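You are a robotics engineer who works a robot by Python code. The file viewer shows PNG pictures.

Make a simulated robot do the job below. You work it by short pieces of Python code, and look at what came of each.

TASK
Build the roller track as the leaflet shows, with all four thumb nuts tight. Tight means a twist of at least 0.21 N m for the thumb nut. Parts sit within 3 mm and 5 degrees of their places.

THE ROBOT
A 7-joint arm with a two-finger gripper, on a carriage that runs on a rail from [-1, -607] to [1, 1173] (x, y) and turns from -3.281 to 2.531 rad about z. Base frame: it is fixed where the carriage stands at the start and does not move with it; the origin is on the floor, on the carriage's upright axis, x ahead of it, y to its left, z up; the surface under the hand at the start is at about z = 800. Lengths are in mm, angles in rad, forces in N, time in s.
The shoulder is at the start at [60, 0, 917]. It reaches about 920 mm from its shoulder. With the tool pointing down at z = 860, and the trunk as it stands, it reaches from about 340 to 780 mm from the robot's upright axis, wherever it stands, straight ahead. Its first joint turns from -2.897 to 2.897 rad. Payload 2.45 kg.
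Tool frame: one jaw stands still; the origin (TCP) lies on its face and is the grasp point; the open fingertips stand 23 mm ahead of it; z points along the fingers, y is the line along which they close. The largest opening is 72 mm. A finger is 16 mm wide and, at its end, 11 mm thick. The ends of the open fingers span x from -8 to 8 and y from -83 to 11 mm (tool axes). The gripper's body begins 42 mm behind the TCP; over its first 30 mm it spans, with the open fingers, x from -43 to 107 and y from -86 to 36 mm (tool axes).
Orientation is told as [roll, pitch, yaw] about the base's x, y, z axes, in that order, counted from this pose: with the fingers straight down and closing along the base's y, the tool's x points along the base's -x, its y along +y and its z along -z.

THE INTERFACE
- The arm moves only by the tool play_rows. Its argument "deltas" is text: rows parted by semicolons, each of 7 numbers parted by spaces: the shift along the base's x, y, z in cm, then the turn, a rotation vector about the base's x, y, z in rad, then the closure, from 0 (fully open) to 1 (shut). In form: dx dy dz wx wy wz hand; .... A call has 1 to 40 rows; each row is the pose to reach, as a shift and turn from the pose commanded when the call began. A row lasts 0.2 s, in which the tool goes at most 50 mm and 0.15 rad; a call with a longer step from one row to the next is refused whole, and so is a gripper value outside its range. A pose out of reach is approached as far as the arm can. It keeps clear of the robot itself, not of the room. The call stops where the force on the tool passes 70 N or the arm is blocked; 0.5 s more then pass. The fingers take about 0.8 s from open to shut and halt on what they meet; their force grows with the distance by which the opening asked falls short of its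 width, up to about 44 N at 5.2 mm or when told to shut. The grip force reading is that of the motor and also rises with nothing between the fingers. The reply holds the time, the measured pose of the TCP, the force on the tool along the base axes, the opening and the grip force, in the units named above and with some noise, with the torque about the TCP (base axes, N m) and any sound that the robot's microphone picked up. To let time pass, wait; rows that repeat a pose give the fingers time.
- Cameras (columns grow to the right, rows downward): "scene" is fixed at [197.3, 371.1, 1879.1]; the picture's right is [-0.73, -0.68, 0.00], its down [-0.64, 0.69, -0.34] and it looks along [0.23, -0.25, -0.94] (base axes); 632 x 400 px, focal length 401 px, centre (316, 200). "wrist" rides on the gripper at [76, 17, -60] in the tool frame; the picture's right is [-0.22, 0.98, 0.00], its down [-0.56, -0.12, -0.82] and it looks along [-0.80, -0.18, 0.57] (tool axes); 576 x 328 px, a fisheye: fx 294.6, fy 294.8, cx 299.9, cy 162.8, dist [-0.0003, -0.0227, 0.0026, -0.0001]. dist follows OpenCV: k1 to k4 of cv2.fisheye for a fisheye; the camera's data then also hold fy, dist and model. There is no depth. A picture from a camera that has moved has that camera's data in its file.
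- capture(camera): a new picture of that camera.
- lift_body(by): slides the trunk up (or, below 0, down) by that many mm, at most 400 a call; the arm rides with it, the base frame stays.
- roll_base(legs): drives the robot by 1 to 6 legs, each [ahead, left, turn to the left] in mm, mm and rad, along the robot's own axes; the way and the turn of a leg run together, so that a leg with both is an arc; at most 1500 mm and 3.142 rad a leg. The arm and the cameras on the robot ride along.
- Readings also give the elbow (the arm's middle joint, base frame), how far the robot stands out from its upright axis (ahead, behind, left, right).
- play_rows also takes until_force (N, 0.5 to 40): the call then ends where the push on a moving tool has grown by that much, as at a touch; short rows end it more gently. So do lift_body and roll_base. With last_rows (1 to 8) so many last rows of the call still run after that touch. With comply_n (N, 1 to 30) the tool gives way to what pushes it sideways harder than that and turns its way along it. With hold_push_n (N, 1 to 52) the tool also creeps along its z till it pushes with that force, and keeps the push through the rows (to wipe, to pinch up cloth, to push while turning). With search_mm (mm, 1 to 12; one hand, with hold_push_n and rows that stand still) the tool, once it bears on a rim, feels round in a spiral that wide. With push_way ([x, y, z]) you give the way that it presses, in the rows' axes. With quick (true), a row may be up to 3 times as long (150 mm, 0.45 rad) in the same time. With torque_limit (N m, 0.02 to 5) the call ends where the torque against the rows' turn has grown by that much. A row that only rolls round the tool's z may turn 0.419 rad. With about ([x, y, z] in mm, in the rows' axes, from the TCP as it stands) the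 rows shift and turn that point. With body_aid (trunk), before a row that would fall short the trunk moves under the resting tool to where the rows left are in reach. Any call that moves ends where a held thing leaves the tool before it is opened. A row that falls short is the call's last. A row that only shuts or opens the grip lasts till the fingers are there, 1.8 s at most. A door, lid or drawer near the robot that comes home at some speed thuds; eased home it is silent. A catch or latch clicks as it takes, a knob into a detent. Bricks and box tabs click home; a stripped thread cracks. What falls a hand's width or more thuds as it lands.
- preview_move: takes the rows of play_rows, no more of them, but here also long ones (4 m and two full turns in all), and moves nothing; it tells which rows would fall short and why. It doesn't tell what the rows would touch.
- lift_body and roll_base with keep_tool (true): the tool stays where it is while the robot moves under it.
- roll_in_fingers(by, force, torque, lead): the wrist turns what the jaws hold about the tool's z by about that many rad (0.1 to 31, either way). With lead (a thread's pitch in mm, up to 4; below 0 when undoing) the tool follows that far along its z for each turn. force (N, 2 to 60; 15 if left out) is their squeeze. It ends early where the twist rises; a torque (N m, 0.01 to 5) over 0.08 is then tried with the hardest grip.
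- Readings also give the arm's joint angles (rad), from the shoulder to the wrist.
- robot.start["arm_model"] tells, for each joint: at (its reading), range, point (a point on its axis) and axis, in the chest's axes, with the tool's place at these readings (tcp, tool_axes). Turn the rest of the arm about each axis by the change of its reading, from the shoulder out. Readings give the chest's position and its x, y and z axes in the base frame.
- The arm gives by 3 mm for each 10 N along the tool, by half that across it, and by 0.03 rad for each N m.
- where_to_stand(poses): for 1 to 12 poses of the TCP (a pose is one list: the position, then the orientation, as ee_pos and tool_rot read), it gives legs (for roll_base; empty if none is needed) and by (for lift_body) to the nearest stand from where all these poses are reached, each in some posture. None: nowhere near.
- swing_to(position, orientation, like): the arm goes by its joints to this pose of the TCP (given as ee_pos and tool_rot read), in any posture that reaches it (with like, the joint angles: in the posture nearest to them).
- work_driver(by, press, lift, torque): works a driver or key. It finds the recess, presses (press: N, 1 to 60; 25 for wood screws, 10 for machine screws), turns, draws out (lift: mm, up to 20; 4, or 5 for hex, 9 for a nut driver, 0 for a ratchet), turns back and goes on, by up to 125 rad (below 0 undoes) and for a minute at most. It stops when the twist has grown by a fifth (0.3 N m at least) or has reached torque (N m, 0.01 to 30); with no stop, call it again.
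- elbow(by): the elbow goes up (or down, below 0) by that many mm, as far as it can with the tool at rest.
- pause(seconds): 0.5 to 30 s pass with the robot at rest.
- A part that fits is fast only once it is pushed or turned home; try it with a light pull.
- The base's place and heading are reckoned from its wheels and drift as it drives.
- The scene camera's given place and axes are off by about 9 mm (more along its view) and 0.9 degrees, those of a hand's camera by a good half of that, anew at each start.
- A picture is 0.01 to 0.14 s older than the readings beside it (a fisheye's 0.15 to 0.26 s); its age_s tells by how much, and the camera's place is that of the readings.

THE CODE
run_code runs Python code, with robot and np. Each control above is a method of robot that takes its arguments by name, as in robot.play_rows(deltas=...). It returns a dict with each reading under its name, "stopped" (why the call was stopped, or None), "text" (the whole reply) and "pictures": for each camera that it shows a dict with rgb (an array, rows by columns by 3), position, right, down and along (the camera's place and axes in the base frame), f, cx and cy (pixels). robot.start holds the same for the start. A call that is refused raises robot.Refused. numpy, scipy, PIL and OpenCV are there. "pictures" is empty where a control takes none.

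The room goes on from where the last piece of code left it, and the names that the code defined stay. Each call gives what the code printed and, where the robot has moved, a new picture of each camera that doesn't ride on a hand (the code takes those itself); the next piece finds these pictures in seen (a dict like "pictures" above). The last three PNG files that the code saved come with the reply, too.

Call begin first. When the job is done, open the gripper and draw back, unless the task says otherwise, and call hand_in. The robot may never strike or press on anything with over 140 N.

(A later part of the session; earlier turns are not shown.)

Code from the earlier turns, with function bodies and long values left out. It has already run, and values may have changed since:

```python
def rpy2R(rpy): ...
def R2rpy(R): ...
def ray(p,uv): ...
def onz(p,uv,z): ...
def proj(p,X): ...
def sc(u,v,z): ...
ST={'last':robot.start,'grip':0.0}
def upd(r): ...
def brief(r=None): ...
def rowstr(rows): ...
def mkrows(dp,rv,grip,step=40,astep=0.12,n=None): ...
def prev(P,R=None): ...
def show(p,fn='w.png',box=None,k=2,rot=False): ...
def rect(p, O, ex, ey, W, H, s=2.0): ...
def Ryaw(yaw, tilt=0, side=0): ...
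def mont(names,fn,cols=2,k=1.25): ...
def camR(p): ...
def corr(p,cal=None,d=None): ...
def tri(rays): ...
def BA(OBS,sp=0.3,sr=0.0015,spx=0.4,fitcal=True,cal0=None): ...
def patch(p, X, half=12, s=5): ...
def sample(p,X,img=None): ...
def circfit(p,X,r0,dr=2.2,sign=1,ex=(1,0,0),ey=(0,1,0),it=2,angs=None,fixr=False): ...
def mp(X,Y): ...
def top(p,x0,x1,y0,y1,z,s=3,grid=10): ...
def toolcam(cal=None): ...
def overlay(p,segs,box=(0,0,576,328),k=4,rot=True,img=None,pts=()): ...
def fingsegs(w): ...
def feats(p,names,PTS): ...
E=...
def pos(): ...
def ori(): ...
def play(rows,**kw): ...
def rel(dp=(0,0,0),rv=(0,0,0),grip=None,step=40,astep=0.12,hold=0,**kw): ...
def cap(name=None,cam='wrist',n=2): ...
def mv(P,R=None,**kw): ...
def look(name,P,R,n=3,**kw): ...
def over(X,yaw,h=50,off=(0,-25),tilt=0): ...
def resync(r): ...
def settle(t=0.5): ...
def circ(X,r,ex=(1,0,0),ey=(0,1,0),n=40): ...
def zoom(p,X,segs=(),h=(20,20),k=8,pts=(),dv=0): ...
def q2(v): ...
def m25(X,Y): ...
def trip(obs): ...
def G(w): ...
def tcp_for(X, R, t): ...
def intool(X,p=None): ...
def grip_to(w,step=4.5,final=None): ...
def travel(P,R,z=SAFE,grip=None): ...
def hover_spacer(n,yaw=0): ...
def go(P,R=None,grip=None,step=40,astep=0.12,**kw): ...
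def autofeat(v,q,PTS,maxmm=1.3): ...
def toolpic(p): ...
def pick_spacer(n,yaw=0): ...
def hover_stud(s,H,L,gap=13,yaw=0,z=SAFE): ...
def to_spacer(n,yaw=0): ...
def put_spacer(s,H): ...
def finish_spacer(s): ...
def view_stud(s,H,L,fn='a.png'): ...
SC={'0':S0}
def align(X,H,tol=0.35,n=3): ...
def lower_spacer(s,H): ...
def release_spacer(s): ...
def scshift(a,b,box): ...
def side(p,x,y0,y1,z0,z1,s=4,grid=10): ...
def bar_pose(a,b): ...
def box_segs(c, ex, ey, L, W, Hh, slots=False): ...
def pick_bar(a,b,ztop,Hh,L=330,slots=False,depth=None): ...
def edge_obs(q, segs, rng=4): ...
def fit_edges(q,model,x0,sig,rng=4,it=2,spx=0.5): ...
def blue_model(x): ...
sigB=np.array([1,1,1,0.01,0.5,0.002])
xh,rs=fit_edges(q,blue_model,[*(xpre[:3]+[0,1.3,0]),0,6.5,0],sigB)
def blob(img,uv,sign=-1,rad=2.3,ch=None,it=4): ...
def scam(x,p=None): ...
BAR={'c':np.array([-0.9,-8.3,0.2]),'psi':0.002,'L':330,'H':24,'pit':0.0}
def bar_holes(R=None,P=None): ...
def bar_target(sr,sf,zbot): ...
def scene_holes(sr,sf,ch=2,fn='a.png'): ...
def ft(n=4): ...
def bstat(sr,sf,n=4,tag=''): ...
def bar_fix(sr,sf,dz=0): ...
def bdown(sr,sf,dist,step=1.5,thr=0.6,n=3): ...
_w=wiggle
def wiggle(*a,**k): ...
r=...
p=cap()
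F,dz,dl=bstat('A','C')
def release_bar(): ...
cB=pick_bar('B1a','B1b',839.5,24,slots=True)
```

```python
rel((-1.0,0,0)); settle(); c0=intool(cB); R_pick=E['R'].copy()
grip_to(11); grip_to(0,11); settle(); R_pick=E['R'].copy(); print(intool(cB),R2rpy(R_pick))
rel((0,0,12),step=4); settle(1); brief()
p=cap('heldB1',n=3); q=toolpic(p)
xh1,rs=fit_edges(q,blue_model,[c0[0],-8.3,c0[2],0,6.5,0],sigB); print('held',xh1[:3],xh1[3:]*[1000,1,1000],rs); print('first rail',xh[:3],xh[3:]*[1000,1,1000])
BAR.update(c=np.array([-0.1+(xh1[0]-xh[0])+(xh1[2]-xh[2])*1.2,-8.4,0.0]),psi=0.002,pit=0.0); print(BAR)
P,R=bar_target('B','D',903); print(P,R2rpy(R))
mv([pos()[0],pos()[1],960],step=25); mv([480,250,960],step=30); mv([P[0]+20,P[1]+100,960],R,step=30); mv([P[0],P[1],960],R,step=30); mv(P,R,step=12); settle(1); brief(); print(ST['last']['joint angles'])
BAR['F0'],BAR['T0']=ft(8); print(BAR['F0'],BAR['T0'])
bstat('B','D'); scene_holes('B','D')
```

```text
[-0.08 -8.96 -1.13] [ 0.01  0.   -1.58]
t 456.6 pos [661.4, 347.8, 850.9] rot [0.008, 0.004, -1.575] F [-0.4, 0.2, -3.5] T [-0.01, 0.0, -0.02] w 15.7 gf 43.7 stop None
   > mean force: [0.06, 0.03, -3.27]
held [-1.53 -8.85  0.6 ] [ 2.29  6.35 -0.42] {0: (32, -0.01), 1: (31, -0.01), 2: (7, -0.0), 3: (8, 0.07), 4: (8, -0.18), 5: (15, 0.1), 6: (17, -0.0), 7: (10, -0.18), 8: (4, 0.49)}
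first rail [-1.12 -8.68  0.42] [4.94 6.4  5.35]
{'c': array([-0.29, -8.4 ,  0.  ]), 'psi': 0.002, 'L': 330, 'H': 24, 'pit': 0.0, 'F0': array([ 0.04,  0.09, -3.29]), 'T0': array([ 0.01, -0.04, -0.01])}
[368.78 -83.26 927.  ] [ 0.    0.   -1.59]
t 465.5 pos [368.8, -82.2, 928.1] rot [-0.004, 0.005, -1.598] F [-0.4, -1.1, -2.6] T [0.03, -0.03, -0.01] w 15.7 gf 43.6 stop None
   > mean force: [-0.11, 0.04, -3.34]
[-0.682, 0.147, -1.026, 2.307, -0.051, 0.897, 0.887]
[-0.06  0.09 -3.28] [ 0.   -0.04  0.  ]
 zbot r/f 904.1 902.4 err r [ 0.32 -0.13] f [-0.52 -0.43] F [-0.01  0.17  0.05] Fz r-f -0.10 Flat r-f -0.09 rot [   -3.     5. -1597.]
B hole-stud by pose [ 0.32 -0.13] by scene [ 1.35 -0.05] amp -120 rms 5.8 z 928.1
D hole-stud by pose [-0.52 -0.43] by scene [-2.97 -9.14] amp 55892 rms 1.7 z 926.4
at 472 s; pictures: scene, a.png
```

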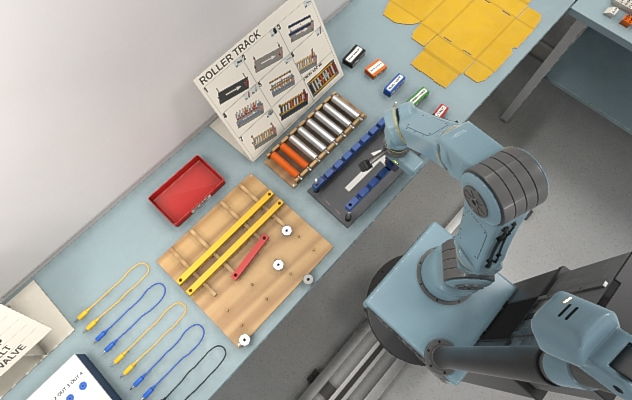

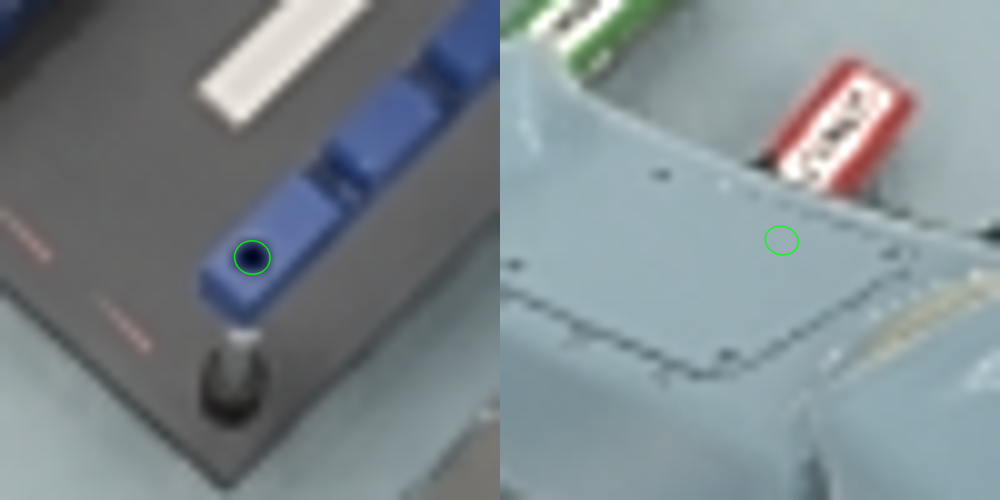

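```python
def bcomply(F,dl,k=0.6,kl=0.25):
    a,b=bar_holes(); u=(a-b)*[1,1,0]/BAR['L']; v=np.cross([0,0,1],u)
    fr=(F@v+dl)/2; ff=(F@v-dl)/2; fu=F@u
    fr=np.clip(fr*(abs(fr)>0.35)*k,-0.7,0.7); ff=np.clip(ff*(abs(ff)>0.35)*k,-0.7,0.7); fu=np.clip(fu*(abs(fu)>0.6)*kl,-0.6,0.6)
    return v*(fr+ff)/2+u*fu, (fr-ff)/BAR['L']
def bar_lower(sr,sf,zend,step=1.5,maxw=2.0):
    d=np.zeros(3); th=0
    while True:
        a,b=bar_holes(); zb=(a[2]+b[2])/2-BAR['H']
        if zb<zend: return True
        rel(d+[0,0,-step],(0,0,th)); F,dz,dl=bstat(sr,sf,3)
        d,th=bcomply(F,dl)
        if abs(dz)>0.6 or F[2]>1.2:
            if abs(dz)<1.0 and F[2]<1.2: rel(d+[0,0,-0.6],(0,0,th)); d=np.zeros(3); th=0
            for r_ in (0.6,1.0,1.4,maxw):
                wiggle(r_,min(r_,1.2),n=10+int(r_*3)); F,dz,dl=bstat(sr,sf,3,tag='w%.1f'%r_)
                if abs(dz)<0.5 and F[2]<1.0: break
            else: return False
            d,th=bcomply(F,dl)
rel((-0.3,-0.6,0),(0,0,0.004)); bstat('B','D'); scene_holes('B','D')
print(bar_lower('B','D',891))
scene_holes('B','D')
```

```text
zbot r/f 904.2 902.8 err r [-1.44 -0.55] f [ 0.73 -0.92] F [ 0.26 -0.34  0.33] Fz r-f 0.08 Flat r-f 0.09 rot [   -3.     4. -1588.]
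B hole-stud by pose [-1.44 -0.55] by scene [-0.6  -0.21] amp -118 rms 4.4 z 928.2
D hole-stud by pose [ 0.73 -0.92] by scene [4.83 6.77] amp 0 rms 0.3 z 926.8
 zbot r/f 903.1 901.7 err r [-1.45 -0.47] f [ 0.83 -0.84] F [ 0.03 -0.01 -0.16] Fz r-f 0.03 Flat r-f -0.08 rot [   -3.     4. -1588.]
 zbot r/f 901.8 900.2 err r [-1.58 -0.45] f [ 0.85 -0.82] F [-0.03  0.07  0.08] Fz r-f -0.01 Flat r-f -0.04 rot [   -3.     5. -1587.]
 zbot r/f 900.3 898.7 err r [-1.39 -0.6 ] f [ 0.85 -0.97] F [ 0.27 -0.13  0.02] Fz r-f 0.09 Flat r-f 0.02 rot [   -3.     5. -1588.]
 zbot r/f 898.8 897.3 err r [-1.22 -0.67] f [ 0.97 -1.04] F [ 0.15 -0.08  0.13] Fz r-f 0.07 Flat r-f 0.04 rot [   -3.     4. -1588.]
 zbot r/f 896.6 895.9 err r [-1.25 -0.85] f [ 0.44 -1.21] F [-0.12 -0.18  0.25] Fz r-f -0.11 Flat r-f -0.16 rot [   -3.     2. -1590.]
 zbot r/f 895.3 894.1 err r [-1.08 -1.27] f [ 0.52 -1.62] F [-0.51 -0.4   0.32] Fz r-f -0.17 Flat r-f -0.42 rot [   -3.     4. -1590.]
 zbot r/f 893.8 892.4 err r [-0.41 -1.27] f [ 0.17 -1.6 ] F [-0.86 -0.34  0.24] Fz r-f -0.29 Flat r-f -1.05 rot [   -3.     4. -1593.]
 zbot r/f 892.5 890.8 err r [-1.71 -1.68] f [ 0.36 -2.04] F [-0.3   0.13  0.1 ] Fz r-f 0.01 Flat r-f -0.18 rot [   -3.     5. -1589.]
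 zbot r/f 891.0 889.4 err r [-1.69 -1.68] f [ 0.51 -2.05] F [-0.   -0.18  0.09] Fz r-f 0.03 Flat r-f -0.28 rot [   -2.     5. -1588.]
True
B hole-stud by pose [-1.69 -1.68] by scene [-0.7  -1.07] amp -118 rms 5.7 z 915.0
D hole-stud by pose [ 0.51 -2.05] by scene [ 1.29 -9.52] amp -1 rms 0.4 z 913.4
at 493 s; pictures: scene, a.png
```

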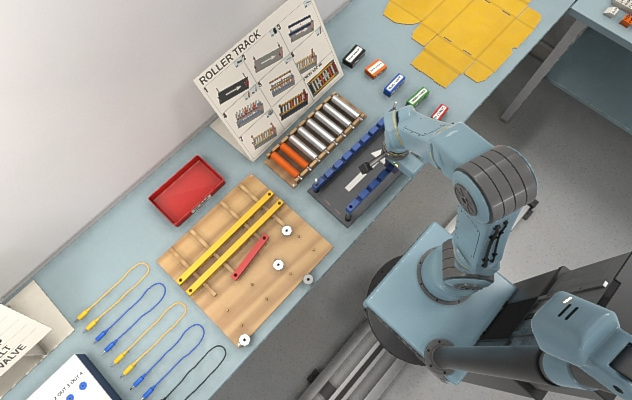

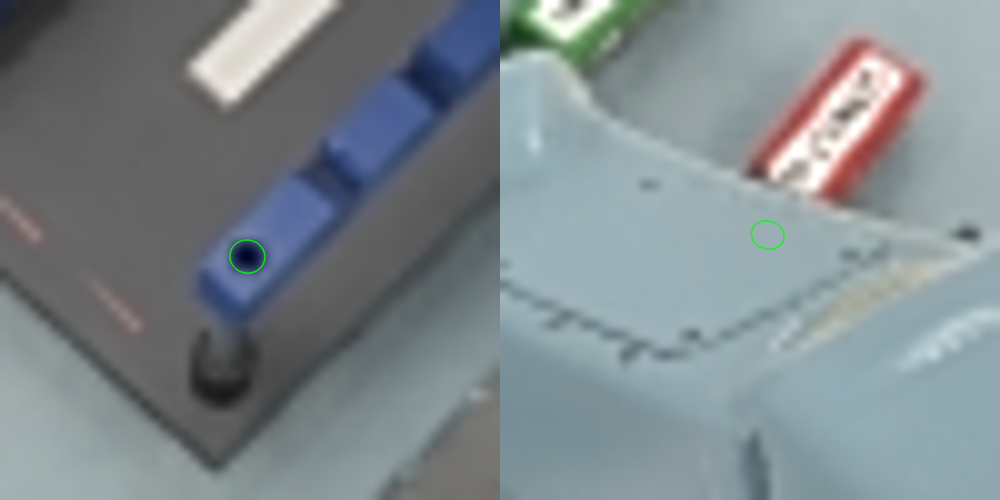

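```python
rel((0,0.3,0),(0,0,-0.004)); bstat('B','D'); scene_holes('B','D')
ok=bar_lower('B','D',863); print(ok)
```

```text
zbot r/f 891.1 889.2 err r [-0.27 -1.46] f [-1.2  -1.75] F [-0.1  -0.23 -0.06] Fz r-f -0.09 Flat r-f 0.02 rot [   -2.     6. -1598.]
B hole-stud by pose [-0.27 -1.46] by scene [ 0.49 -0.8 ] amp -128 rms 5.5 z 915.1
D hole-stud by pose [-1.2  -1.75] by scene [-9.53  7.02] amp 4 rms 1.6 z 913.2
 zbot r/f 889.1 887.6 err r [-0.65 -1.32] f [-1.56 -1.61] F [ 0.03 -0.38  0.06] Fz r-f -0.13 Flat r-f 0.08 rot [   -2.     5. -1598.]
 zbot r/f 887.6 885.7 err r [-0.32 -1.13] f [-1.2  -1.42] F [-0.11  0.09  0.19] Fz r-f -0.01 Flat r-f -0.10 rot [   -2.     6. -1597.]
 zbot r/f 886.0 884.1 err r [-0.07 -0.93] f [-1.22 -1.21] F [ 0.05 -0.24  0.1 ] Fz r-f 0.09 Flat r-f 0.06 rot [   -2.     6. -1598.]
 zbot r/f 884.4 882.8 err r [-0.19 -0.63] f [-1.2  -0.92] F [ 0.24 -0.22 -0.34] Fz r-f 0.07 Flat r-f -0.12 rot [   -2.     5. -1598.]
 zbot r/f 883.2 881.3 err r [-0.02 -0.55] f [-1.01 -0.83] F [ 0.   -0.24  0.06] Fz r-f 0.08 Flat r-f 0.06 rot [   -2.     6. -1598.]
 zbot r/f 881.9 880.2 err r [-0.23 -0.43] f [-1.22 -0.72] F [ 0.12 -0.29  0.15] Fz r-f -0.01 Flat r-f -0.00 rot [   -2.     5. -1598.]
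 zbot r/f 880.7 878.9 err r [-0.3  -0.46] f [-1.36 -0.75] F [-0.12 -0.4  -0.06] Fz r-f 0.03 Flat r-f -0.00 rot [   -2.     6. -1598.]
 zbot r/f 878.4 878.1 err r [ 0.03 -0.4 ] f [-0.72 -0.7 ] F [-0.08 -0.02  0.85] Fz r-f -0.88 Flat r-f -0.16 rot [   -2.     1. -1597.]
w0.6 zbot r/f 878.3 876.9 err r [-0.03 -0.58] f [-0.56 -0.88] F [ 0.15 -0.98  0.06] Fz r-f -0.01 Flat r-f 0.16 rot [   -2.     4. -1596.]
 zbot r/f 876.7 875.1 err r [-0.  -0.8] f [-1.15 -1.08] F [-0.07 -0.29 -0.16] Fz r-f -0.01 Flat r-f -0.04 rot [   -2.     5. -1598.]
 zbot r/f 875.4 874.0 err r [-0.07 -0.68] f [-1.15 -0.97] F [ 0.16 -0.13 -0.  ] Fz r-f -0.01 Flat r-f 0.12 rot [   -2.     4. -1598.]
 zbot r/f 873.8 872.1 err r [ 0.08 -0.55] f [-0.91 -0.84] F [-0.13 -0.15 -0.07] Fz r-f 0.17 Flat r-f -0.00 rot [   -2.     5. -1598.]
 zbot r/f 872.6 871.1 err r [-0.   -0.69] f [-0.96 -0.98] F [ 0.14 -0.11  0.13] Fz r-f 0.03 Flat r-f 0.14 rot [   -2.     5. -1598.]
 zbot r/f 871.1 869.5 err r [-0.   -0.54] f [-1.   -0.83] F [ 0.07 -0.18  0.17] Fz r-f -0.07 Flat r-f 0.24 rot [   -2.     5. -1598.]
 zbot r/f 869.4 867.8 err r [ 0.15 -0.55] f [-0.75 -0.84] F [-0.06 -0.11  0.03] Fz r-f -0.00 Flat r-f -0.02 rot [   -2.     5. -1598.]
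 zbot r/f 867.8 866.2 err r [ 0.31 -0.56] f [-0.54 -0.85] F [-0.13 -0.5   0.1 ] Fz r-f -0.03 Flat r-f 0.04 rot [   -2.     5. -1597.]
 zbot r/f 866.6 865.0 err r [ 0.09 -0.79] f [-0.82 -1.08] F [ 0.25 -0.28 -0.08] Fz r-f 0.05 Flat r-f -0.06 rot [   -2.     5. -1598.]
 zbot r/f 865.2 863.5 err r [ 0.02 -1.09] f [-1.08 -1.38] F [ 0.03 -0.28  0.17] Fz r-f -0.07 Flat r-f -0.14 rot [   -2.     5. -1598.]
 zbot r/f 863.7 862.1 err r [-0.05 -1.09] f [-1.02 -1.38] F [-0.04 -0.19 -0.22] Fz r-f 0.05 Flat r-f 0.02 rot [   -2.     5. -1598.]
True
at 536 s; pictures: scene, a.png
```

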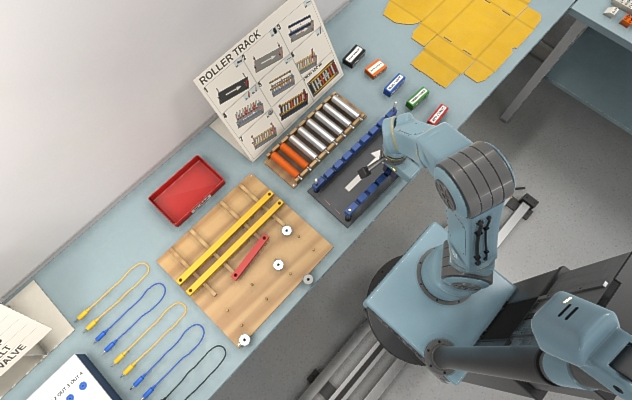

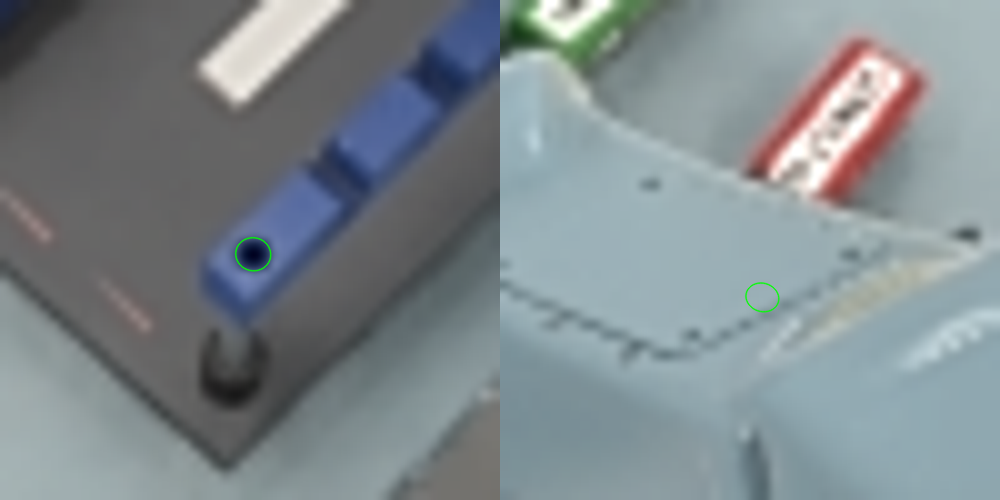

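```python
def bar_seat(sr,sf,zseat):
    a,b=bar_holes(); zb=(a[2]+b[2])/2-BAR['H']
    if zb-zseat>6:
        r=rel((0,0,-(zb-zseat-4)),step=3,until_force=4); print(r['stopped'], 'out of reach' in r['text']); bstat(sr,sf)
        assert not r['stopped']
    for i in range(8):
        rel((0,0,-1.2)); F,dz,dl=bstat(sr,sf,3)
        if F[2]>2.0: break
    a,b=bar_holes(); zb=(a[2]+b[2])/2-BAR['H']
    assert abs(zb-zseat)<2.5 and F[2]>2.0
bar_seat('B','D',830.5); release_bar()
R=Ryaw(-1.57,0.3)
look('r0',[430,-20,960],R); look('r1',[430,-140,960],R)
mv([560,-100,970],Ryaw(-1.57,0.2)); look('r2',[570,-140,930],Ryaw(-1.57,0.2)); look('r3',[570,20,930],Ryaw(-1.57,0.2))
mont(['r0','r1','r2','r3'],'a.png')
```

```text
None False
 zbot r/f 835.4 833.7 err r [-0.25 -1.14] f [-1.21 -1.43] F [ 0.15 -0.12 -0.02] Fz r-f -0.01 Flat r-f 0.08 rot [   -2.     5. -1598.]
 zbot r/f 834.4 832.8 err r [-0.54 -1.29] f [-1.62 -1.57] F [ 0.05 -0.17 -0.09] Fz r-f -0.01 Flat r-f -0.12 rot [   -2.     5. -1598.]
 zbot r/f 832.9 831.4 err r [-0.8  -1.14] f [-1.72 -1.43] F [ 0.14 -0.21  0.02] Fz r-f -0.07 Flat r-f -0.04 rot [   -2.     5. -1598.]
 zbot r/f 832.1 830.6 err r [-0.8  -1.06] f [-1.82 -1.35] F [0.36 0.07 0.04] Fz r-f 0.09 Flat r-f 0.02 rot [   -2.     5. -1598.]
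 zbot r/f 831.5 829.9 err r [-0.55 -0.96] f [-2.12 -1.23] F [-0.12 -0.08  3.42] Fz r-f -0.07 Flat r-f -0.36 rot [   -2.     5. -1600.]
at 561 s; pictures: scene, a.png
```

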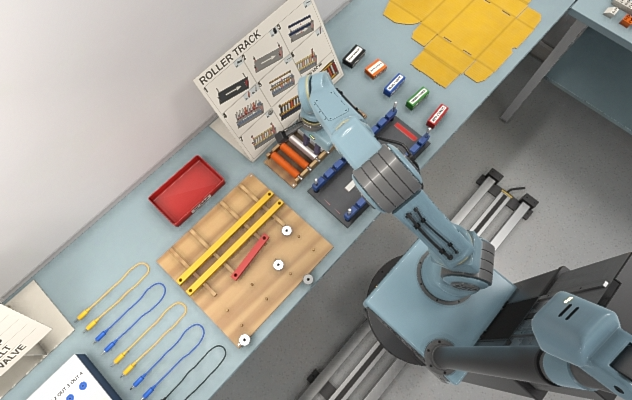

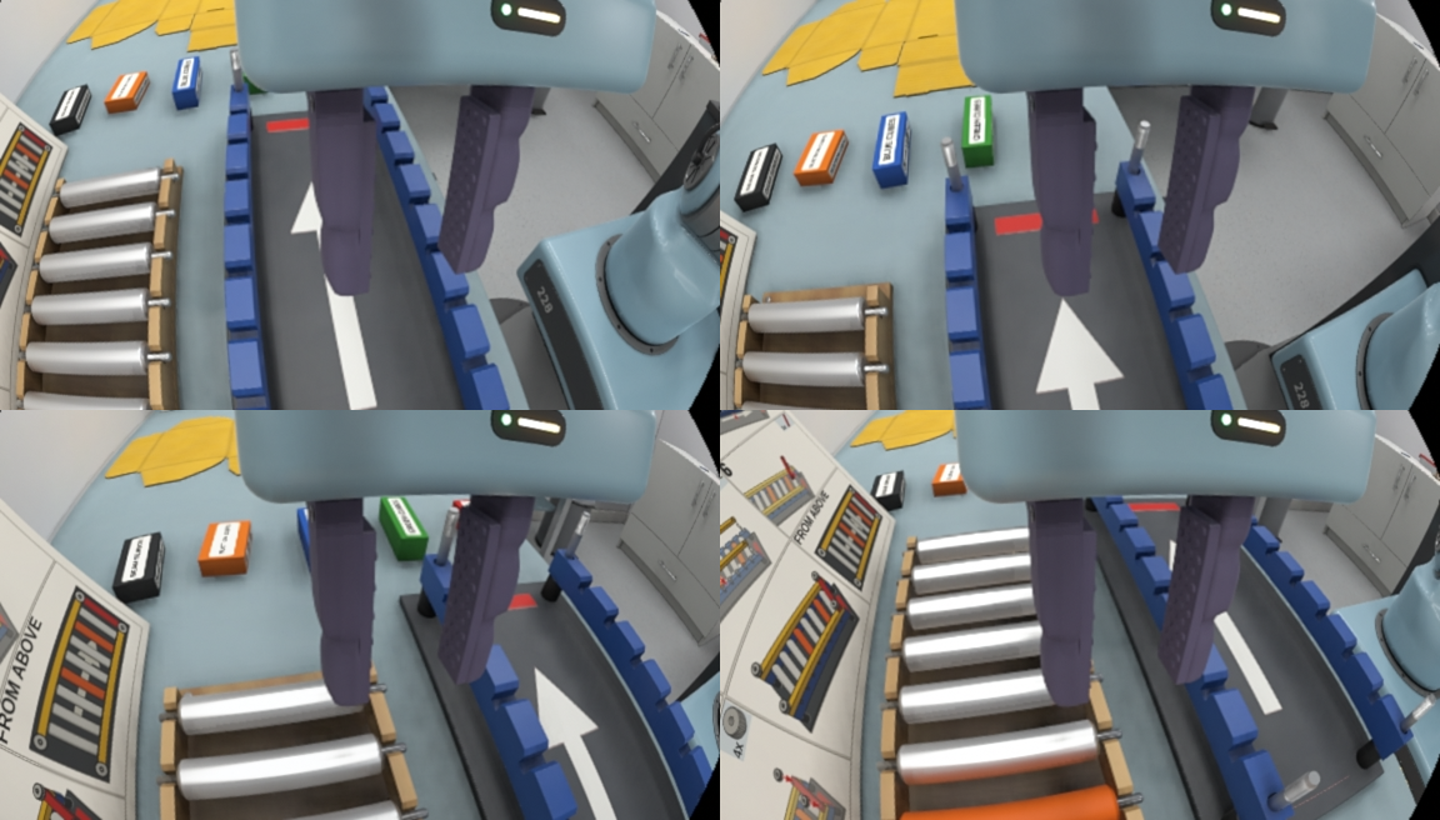

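```python
look('r4',[570,100,930],Ryaw(-1.57,0.2))
mv([570,100,960],Ryaw(0,0.3))
look('r5',[570,20,930],Ryaw(0,0.3)); look('r6',[570,-110,930],Ryaw(0,0.3)); look('r7',[570,-220,930],Ryaw(0,0.3))
z=826
show(np.vstack([top(q2(v),520,690,-220,120,z,4) for v in ('r4','r2')]),'a.png',k=1)
show(np.vstack([top(q2(v),520,690,-220,120,z,4) for v in ('r5','r7')]),'b.png',k=1)
show(np.vstack([side(q2(v),539,-220,120,790,850,4) for v in ('r5','r6','r7','relA','sA0','sC2')]),'c.png',k=1)
```

```text
at 570 s; pictures: scene, a.png, b.png, c.png
```

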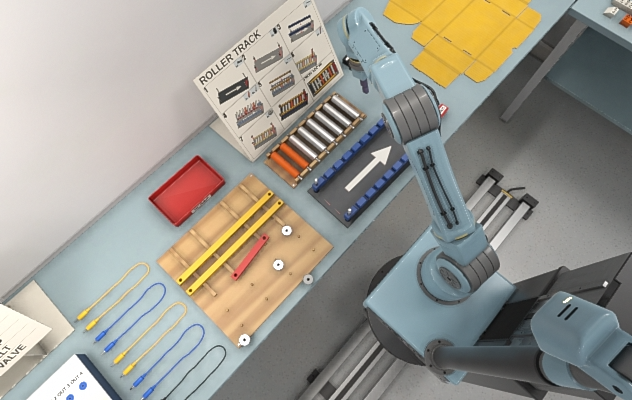

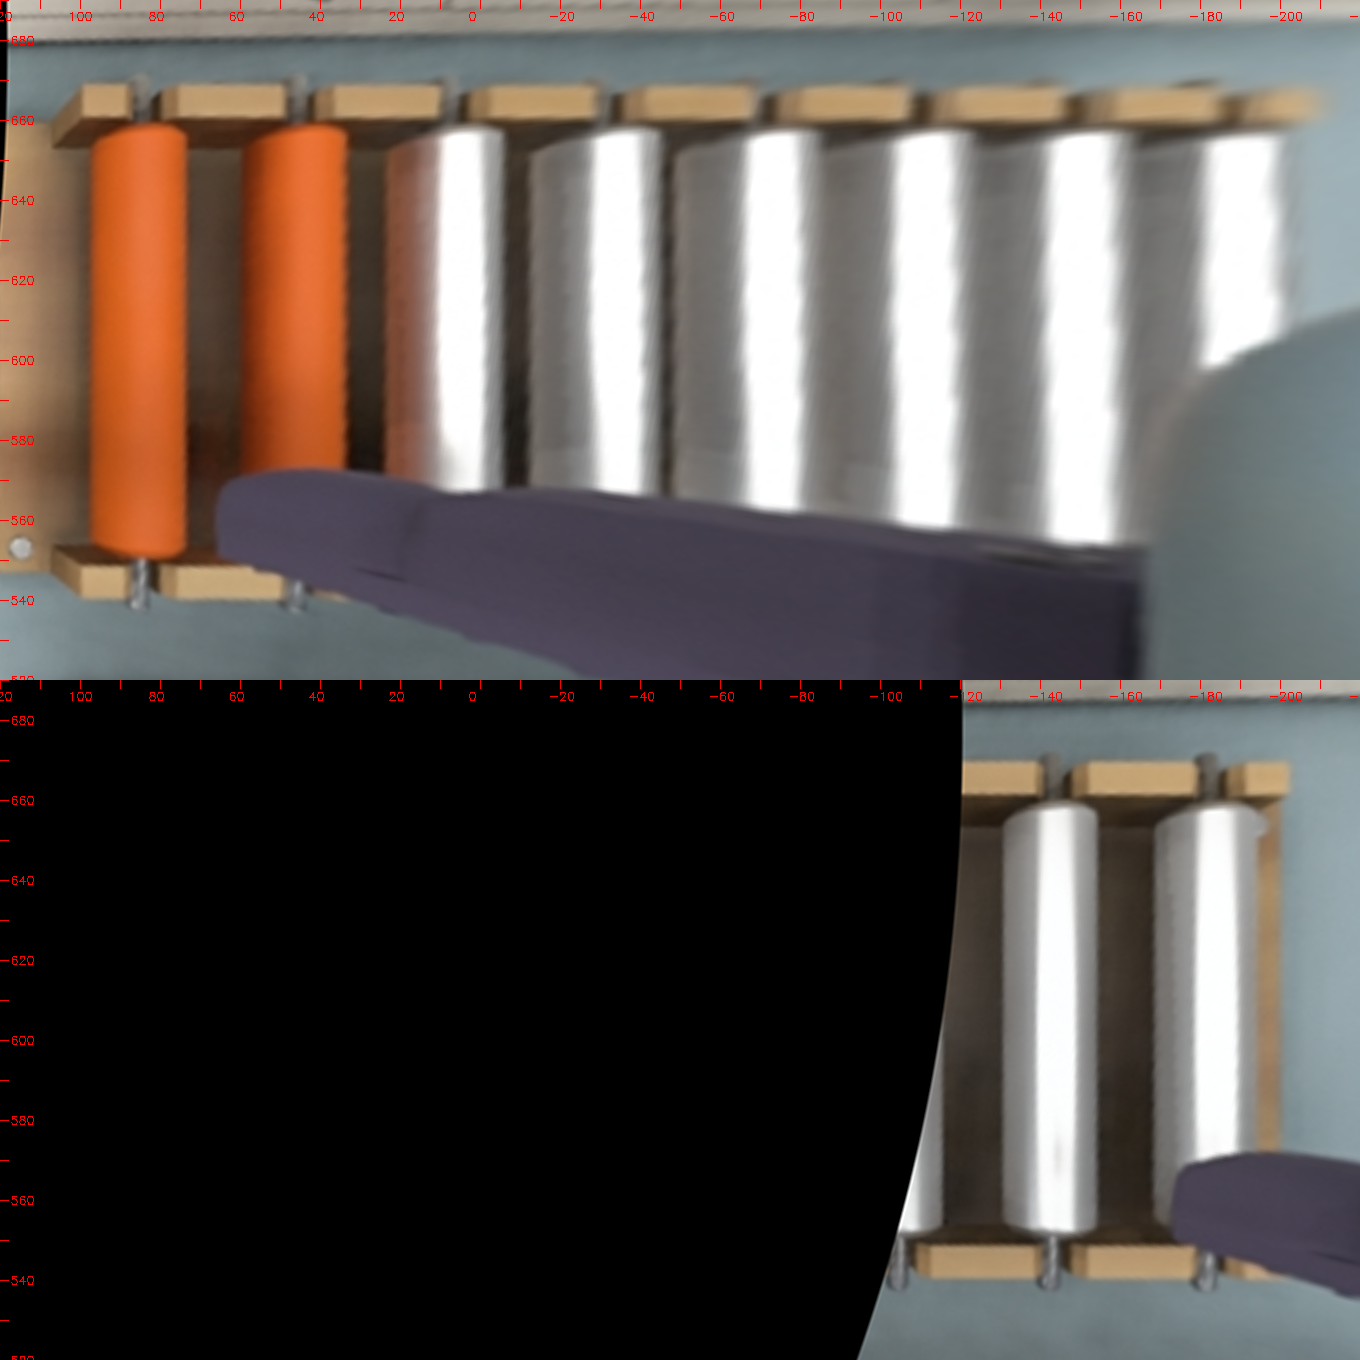

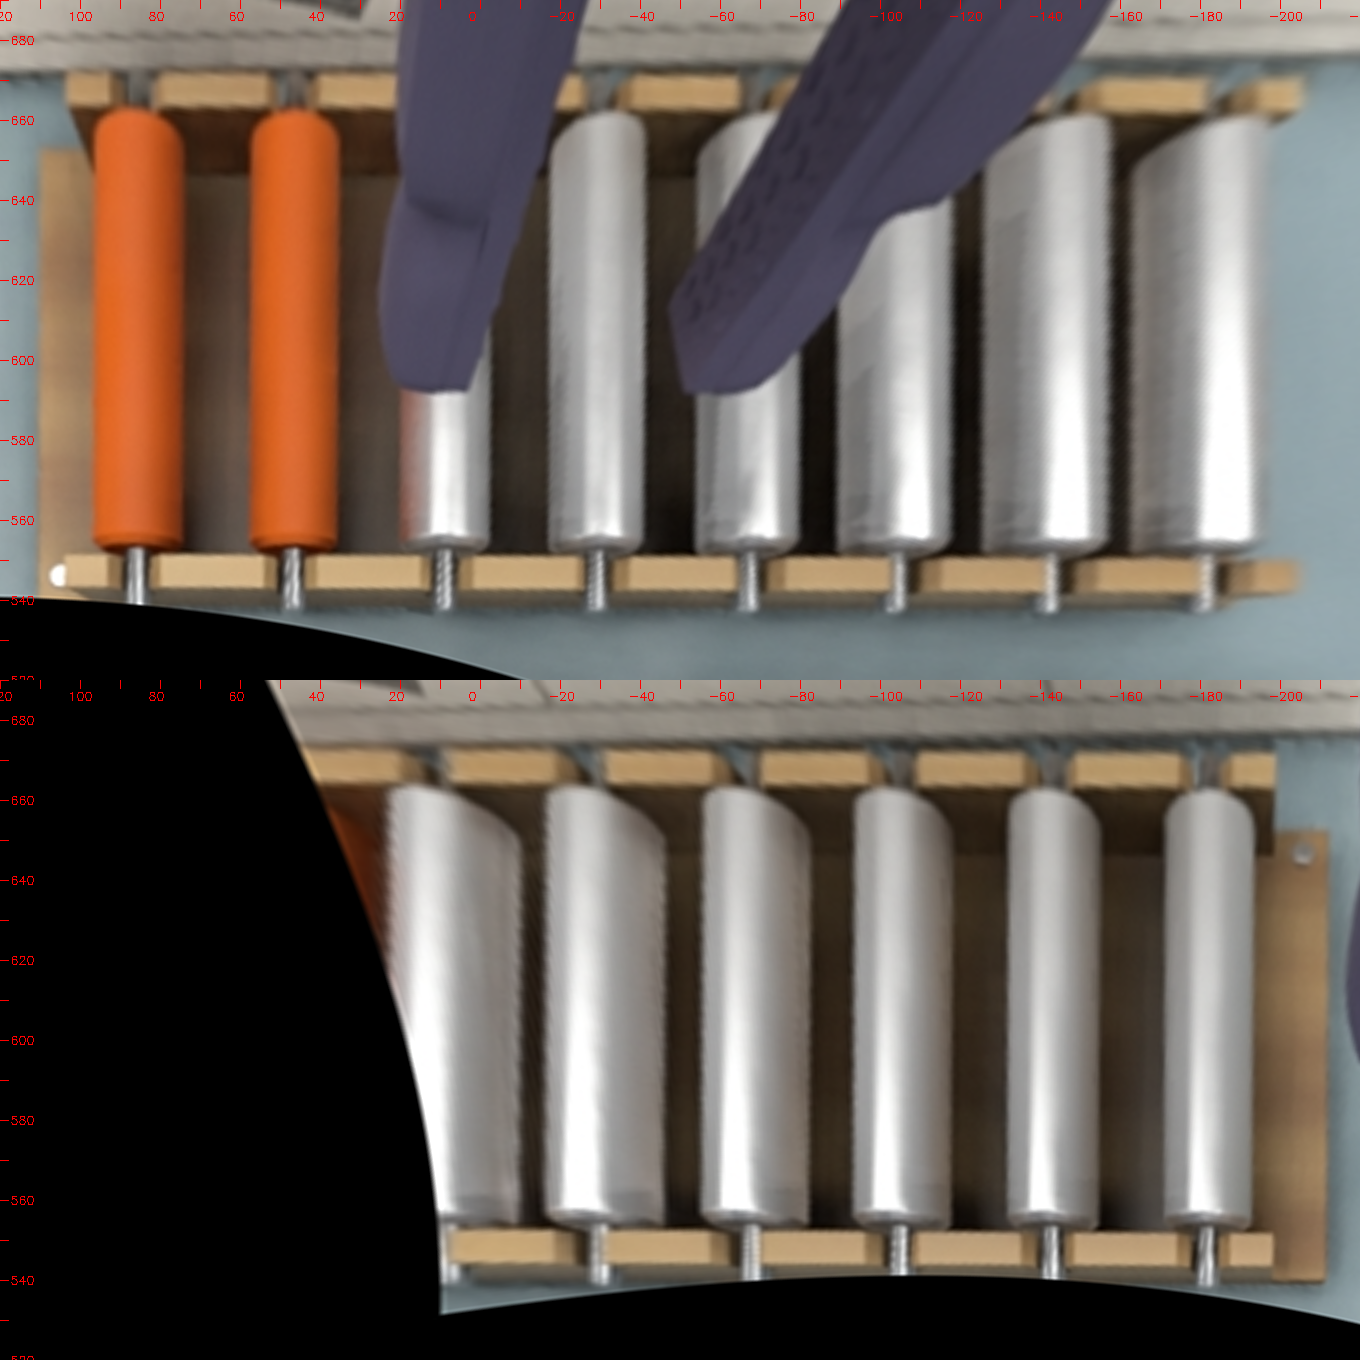

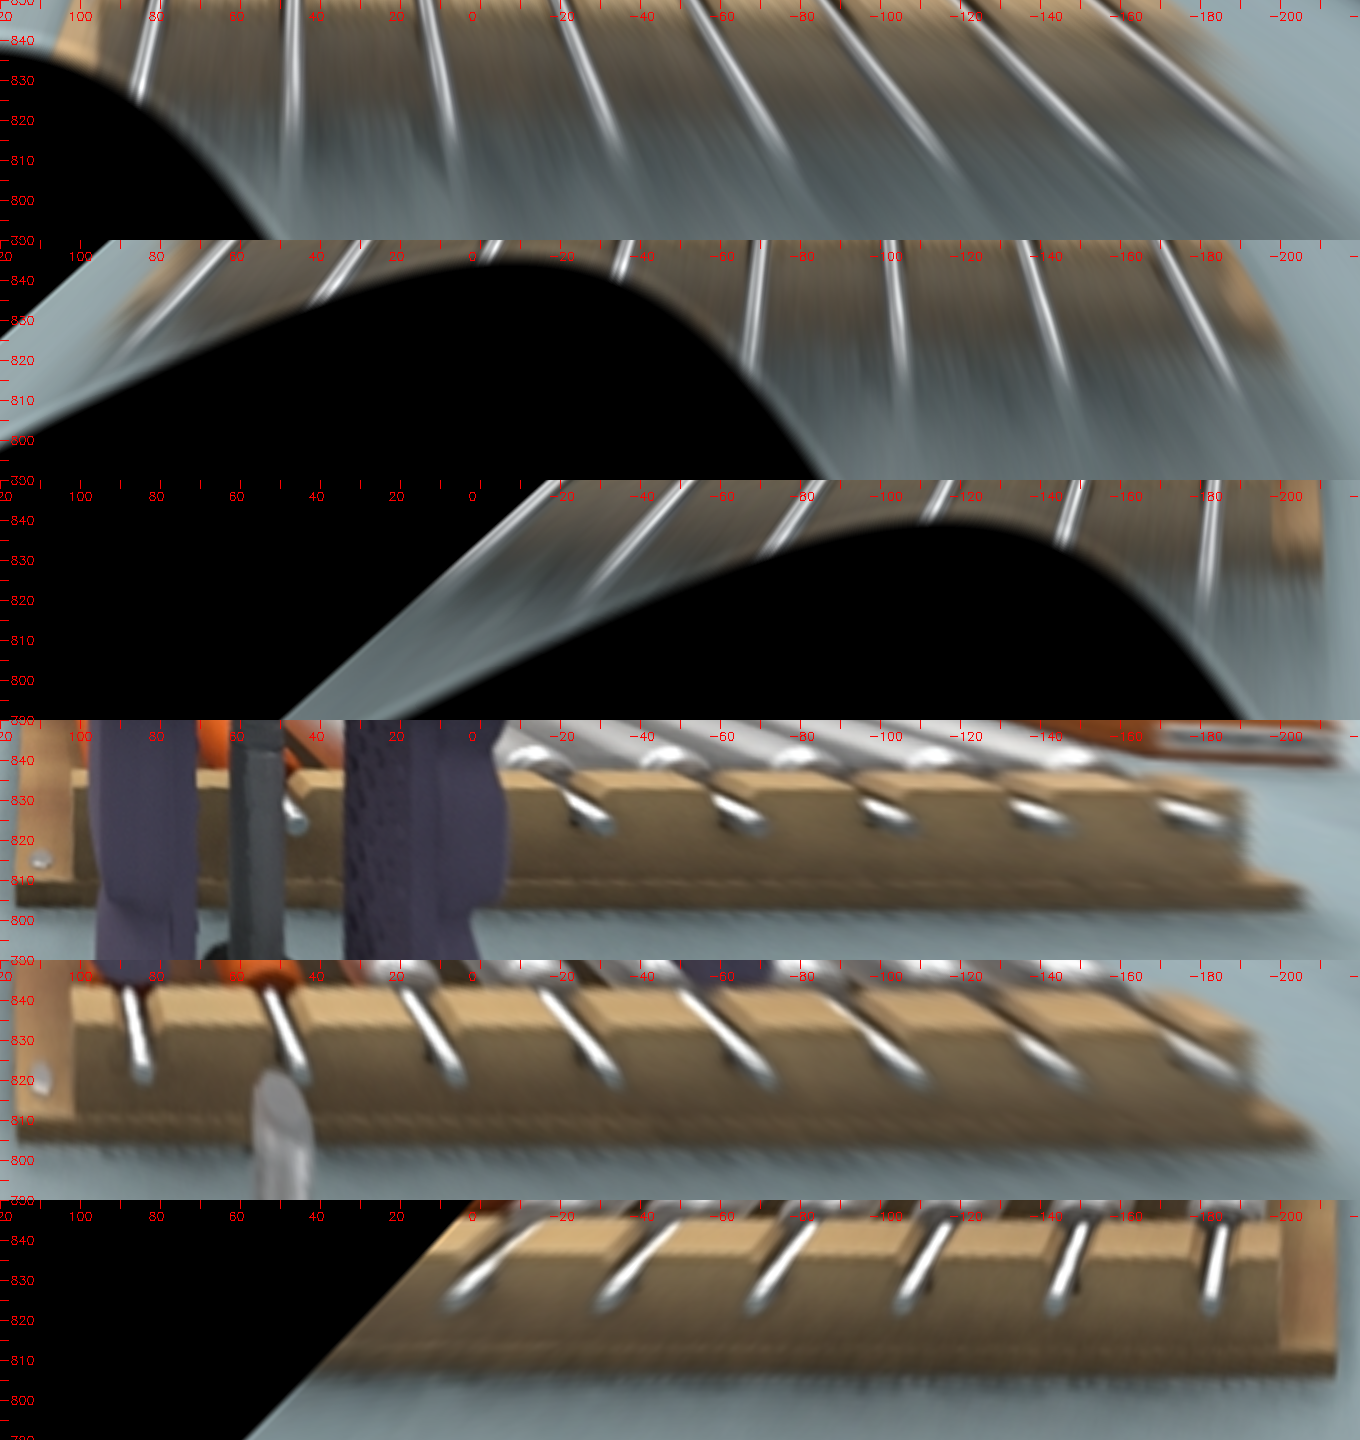

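```python
RK={i:np.array([604.6,85.0-38.05*(i-1),824.8]) for i in range(1,9)}
PC=np.array([421.9,-85.7,847.0]); PYAW=-0.0262
def slotpos(k):
    t=133-38*(k-1); return PC+t*np.array([-np.sin(PYAW),np.cos(PYAW),0])
def roller_segs(q,c,ex):
    c=np.array(c); d=c-q['position']; d-=ex*(d@ex); D=np.linalg.norm(d); d/=D; t=np.cross(ex,d)
    sg=[]
    for s in (-1,1):
        o=-d*11*11/D+s*t*11*np.sqrt(1-(11/D)**2); sg.append([c+o+ex*a for a in np.linspace(-52,52,20)])
    ey=np.cross([0,0,1],ex)
    for s in (-1,1): sg.append(circ(c+s*52*ex,11,ey,(0,0,1))); sg.append(circ(c+s*67*ex,2.5,ey,(0,0,1)))
    return sg
def straddle_roller(i,w=25.5):
    X=RK[i]; R=Ryaw(-0.003)
    travel(tcp_for(X,R,(0,-12.4,42)),R,z=945,grip=G(w)); settle()
    align(X,np.array([0,-12.4,0]),0.4,2)
    p=cap('hr%d'%i); q=corr(p); show(overlay(q,roller_segs(q,X,np.array([1,-0.003,0])),(190,0,350,240),3),'a.png',k=1)
    r=rel((0,0,18-intool(X)[2]),step=5,until_force=4)
    if r['stopped']: brief(); raise RuntimeError('touch')
    settle(); print('roller in tool',intool(X),ST['last']['mean force'])
    p=cap('sr%d'%i); q=corr(p); show(overlay(q,roller_segs(q,X,np.array([1,-0.003,0])),(190,0,350,240),3),'b.png',k=1)
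straddle_roller(8,28)
```

```text
aligned [ -0.04 -12.31  42.8 ] [  0.  -12.4   0. ]
roller in tool [  0.36 -11.54  18.18] [0.31, -0.31, -0.15]
at 575 s; pictures: scene, a.png, b.png
```

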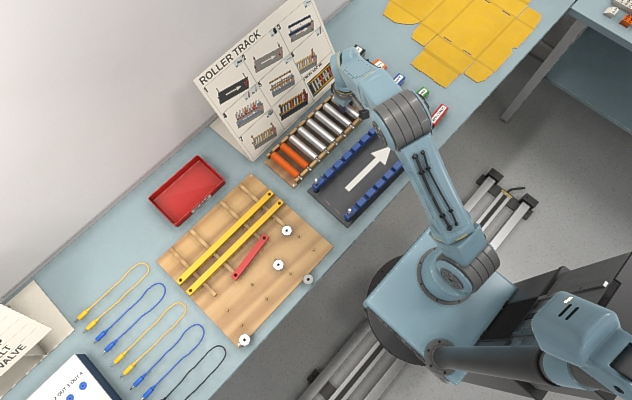

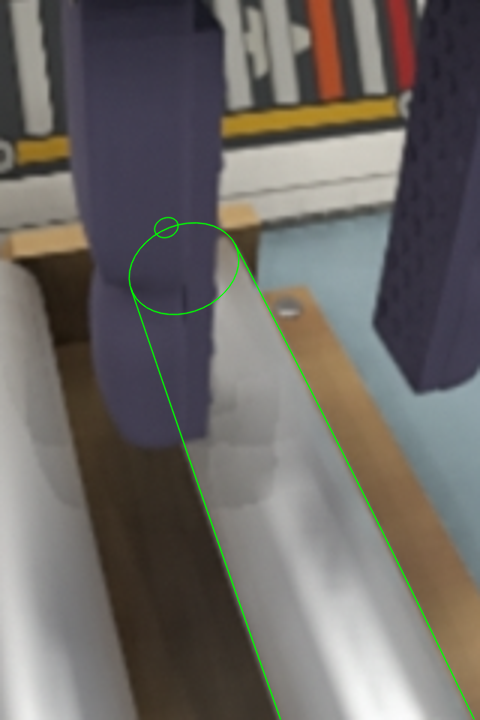

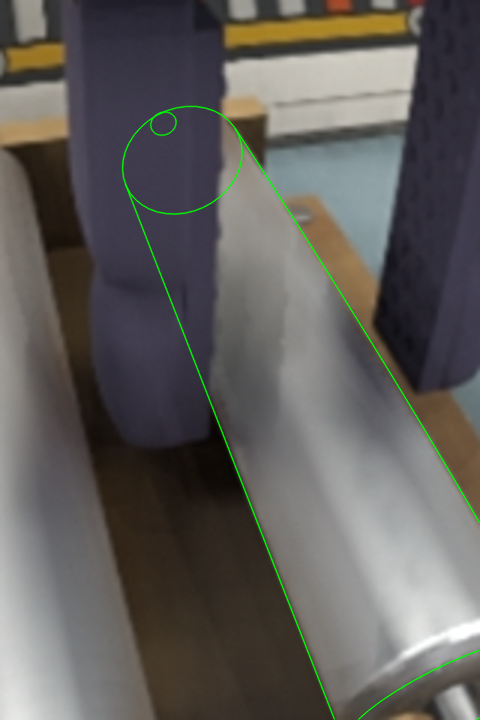

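```python
RL={}
def take_roller(i):
    X=RK[i]; t=intool(X); t[1]=-10.9; RL['t']=t
    grip_to(16,4); grip_to(0,16); r=ST['last']; print('w',r['gripper_width'],'gf',r['grip_force'],r['mean force'])
    assert 18<r['gripper_width']<24
    r=rel((0,0,20),step=5,until_force=10)
    if r['stopped']: brief(); raise RuntimeError('stuck')
    settle(); print('weight',ST['last']['mean force'],ST['last']['torque'])
def over_slot(k):
    R=Ryaw(PYAW); X=slotpos(k)
    travel(tcp_for(X+[0,0,23],R,RL['t']),R,z=950); settle(); align(X,RL['t'],0.4,2)
    RL['F0'],RL['T0']=ft(2)
    p=cap('os%d'%k,n=3); q=corr(p)
    ex=np.array([np.cos(PYAW),np.sin(PYAW),0]); ey=np.cross([0,0,1],ex); Z=np.array([0,0,7.5])
    sg=[[X+Z+ex*a+ey*b for b in np.linspace(-80,80,30)] for a in (54,70,-54,-70)]+[[X+Z+ex*a+ey*(b+c) for a in (54,70)] for b in (-6.5,6.5) for c in (-38,0,38)]
    sg+=[(s_,(255,0,0)) for s_ in roller_segs(q,pos()+E['R']@RL['t'],-E['R'][:,0])]
    show(overlay(q,sg,(100,0,450,240),3),'a.png',k=1)
take_roller(8); over_slot(1)
```

```text
w 20.2 gf 41.2 [0.77, -2.41, -0.19]
weight [-0.08, -0.01, -0.45] [-0.01, 0.02, 0.02]
aligned [  0.17 -10.81  41.22] [  0.36 -10.9   18.18]
at 585 s; pictures: scene, a.png
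```

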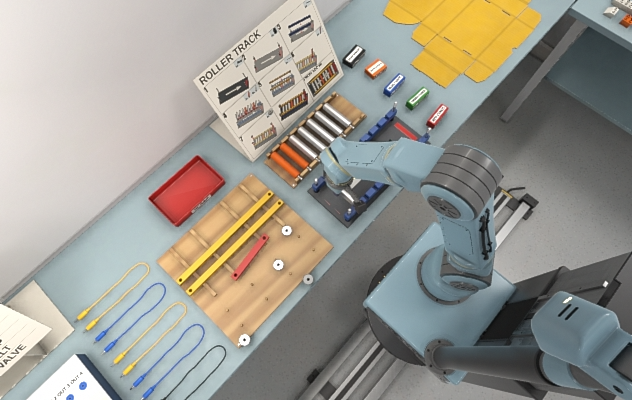

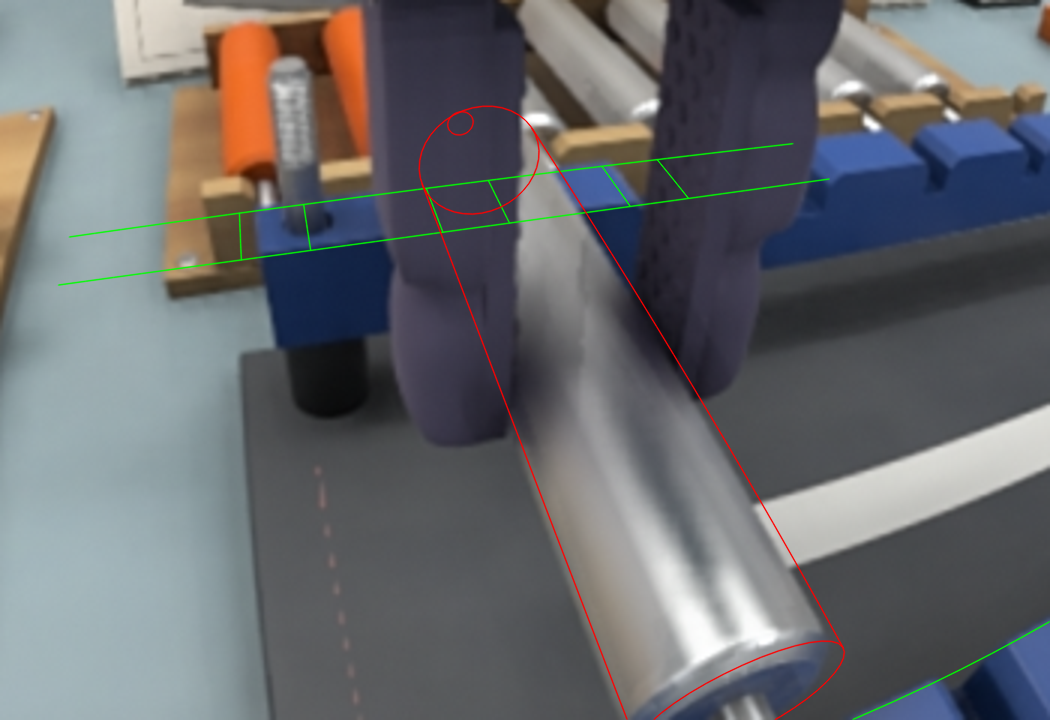

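```python
def lower_roller(k):
    X=slotpos(k); RL['t'][1]=-ST['last']['gripper_width']/2-0.1
    e=intool(X)-RL['t']; d=e[2]; e[2]=0
    r=rel(E['R']@e+[0,0,-(d-2.5)],step=3,until_force=3)
    settle(); print('stop',bool(r['stopped']),'left',intool(X)-RL['t'],np.array(ST['last']['mean force'])-RL['F0'])
    if r['stopped']: raise RuntimeError('early touch')
    r=rel((0,0,-6),step=1.5,until_force=2.5)
    settle(); left=intool(X)-RL['t']; print('stop',bool(r['stopped']),'left',left,np.array(ST['last']['mean force'])-RL['F0'])
    assert r['stopped'] and abs(left[2])<2
lower_roller(1)
p=cap(n=2); show(p,'a.png',box=(100,0,450,240),k=3,rot=True)
```

```text
stop True left [-0.89 -0.68  8.03] [-0.12  0.24 -0.1 ]
Traceback (most recent call last):
  File "code62", line 11, in <module>
    lower_roller(1)
    ~~~~~~~~~~~~^^^
  File "code62", line 7, in lower_roller
    if r['stopped']: raise RuntimeError('early touch')
                     ^^^^^^^^^^^^^^^^^^^^^^^^^^^^^^^^^
RuntimeError: early touch
at 587 s; pictures: scene
```

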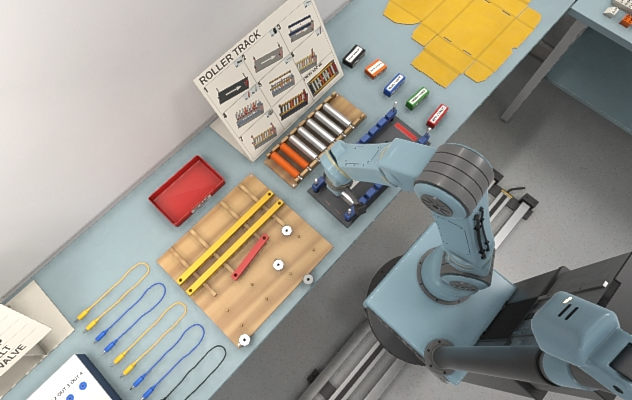

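```python
def rview(k,fn='a.png'):
    X=slotpos(k); p=cap(n=3); q=corr(p)
    ex=np.array([np.cos(PYAW),np.sin(PYAW),0]); ey=np.cross([0,0,1],ex); Z=np.array([0,0,7.5])
    sg=[[X+Z+ex*a+ey*b for b in np.linspace(-80,80,30)] for a in (54,70,-54,-70)]+[[X+Z+ex*a+ey*(b+c) for a in (54,70)] for b in (-6.5,6.5) for c in (-38,0,38)]+[[X+Z-ex*a+ey*(b+c) for a in (54,70)] for b in (-6.5,6.5) for c in (-38,0,38)]
    sg+=[(s_,(255,0,0)) for s_ in roller_segs(q,pos()+E['R']@RL['t'],-E['R'][:,0])]
    show(overlay(q,sg,(100,0,450,240),3),fn,k=1); return p
p=rview(1); show(p,'b.png',box=(140,0,260,70),k=8,rot=True)
for i in range(2):
    rel((0,0,-1.0)); F,T=ft(4); print(intool(slotpos(1))-RL['t'],F-RL['F0'],T-RL['T0'])
```

```text
[-0.12 -0.87  7.23] [ 0.03 -1.02  1.  ] [-0.05 -0.07 -0.04]
[-0.15 -0.88  6.43] [ 0.17 -0.5  -0.1 ] [-0.04  0.01 -0.02]
at 592 s; pictures: scene, a.png, b.png
```

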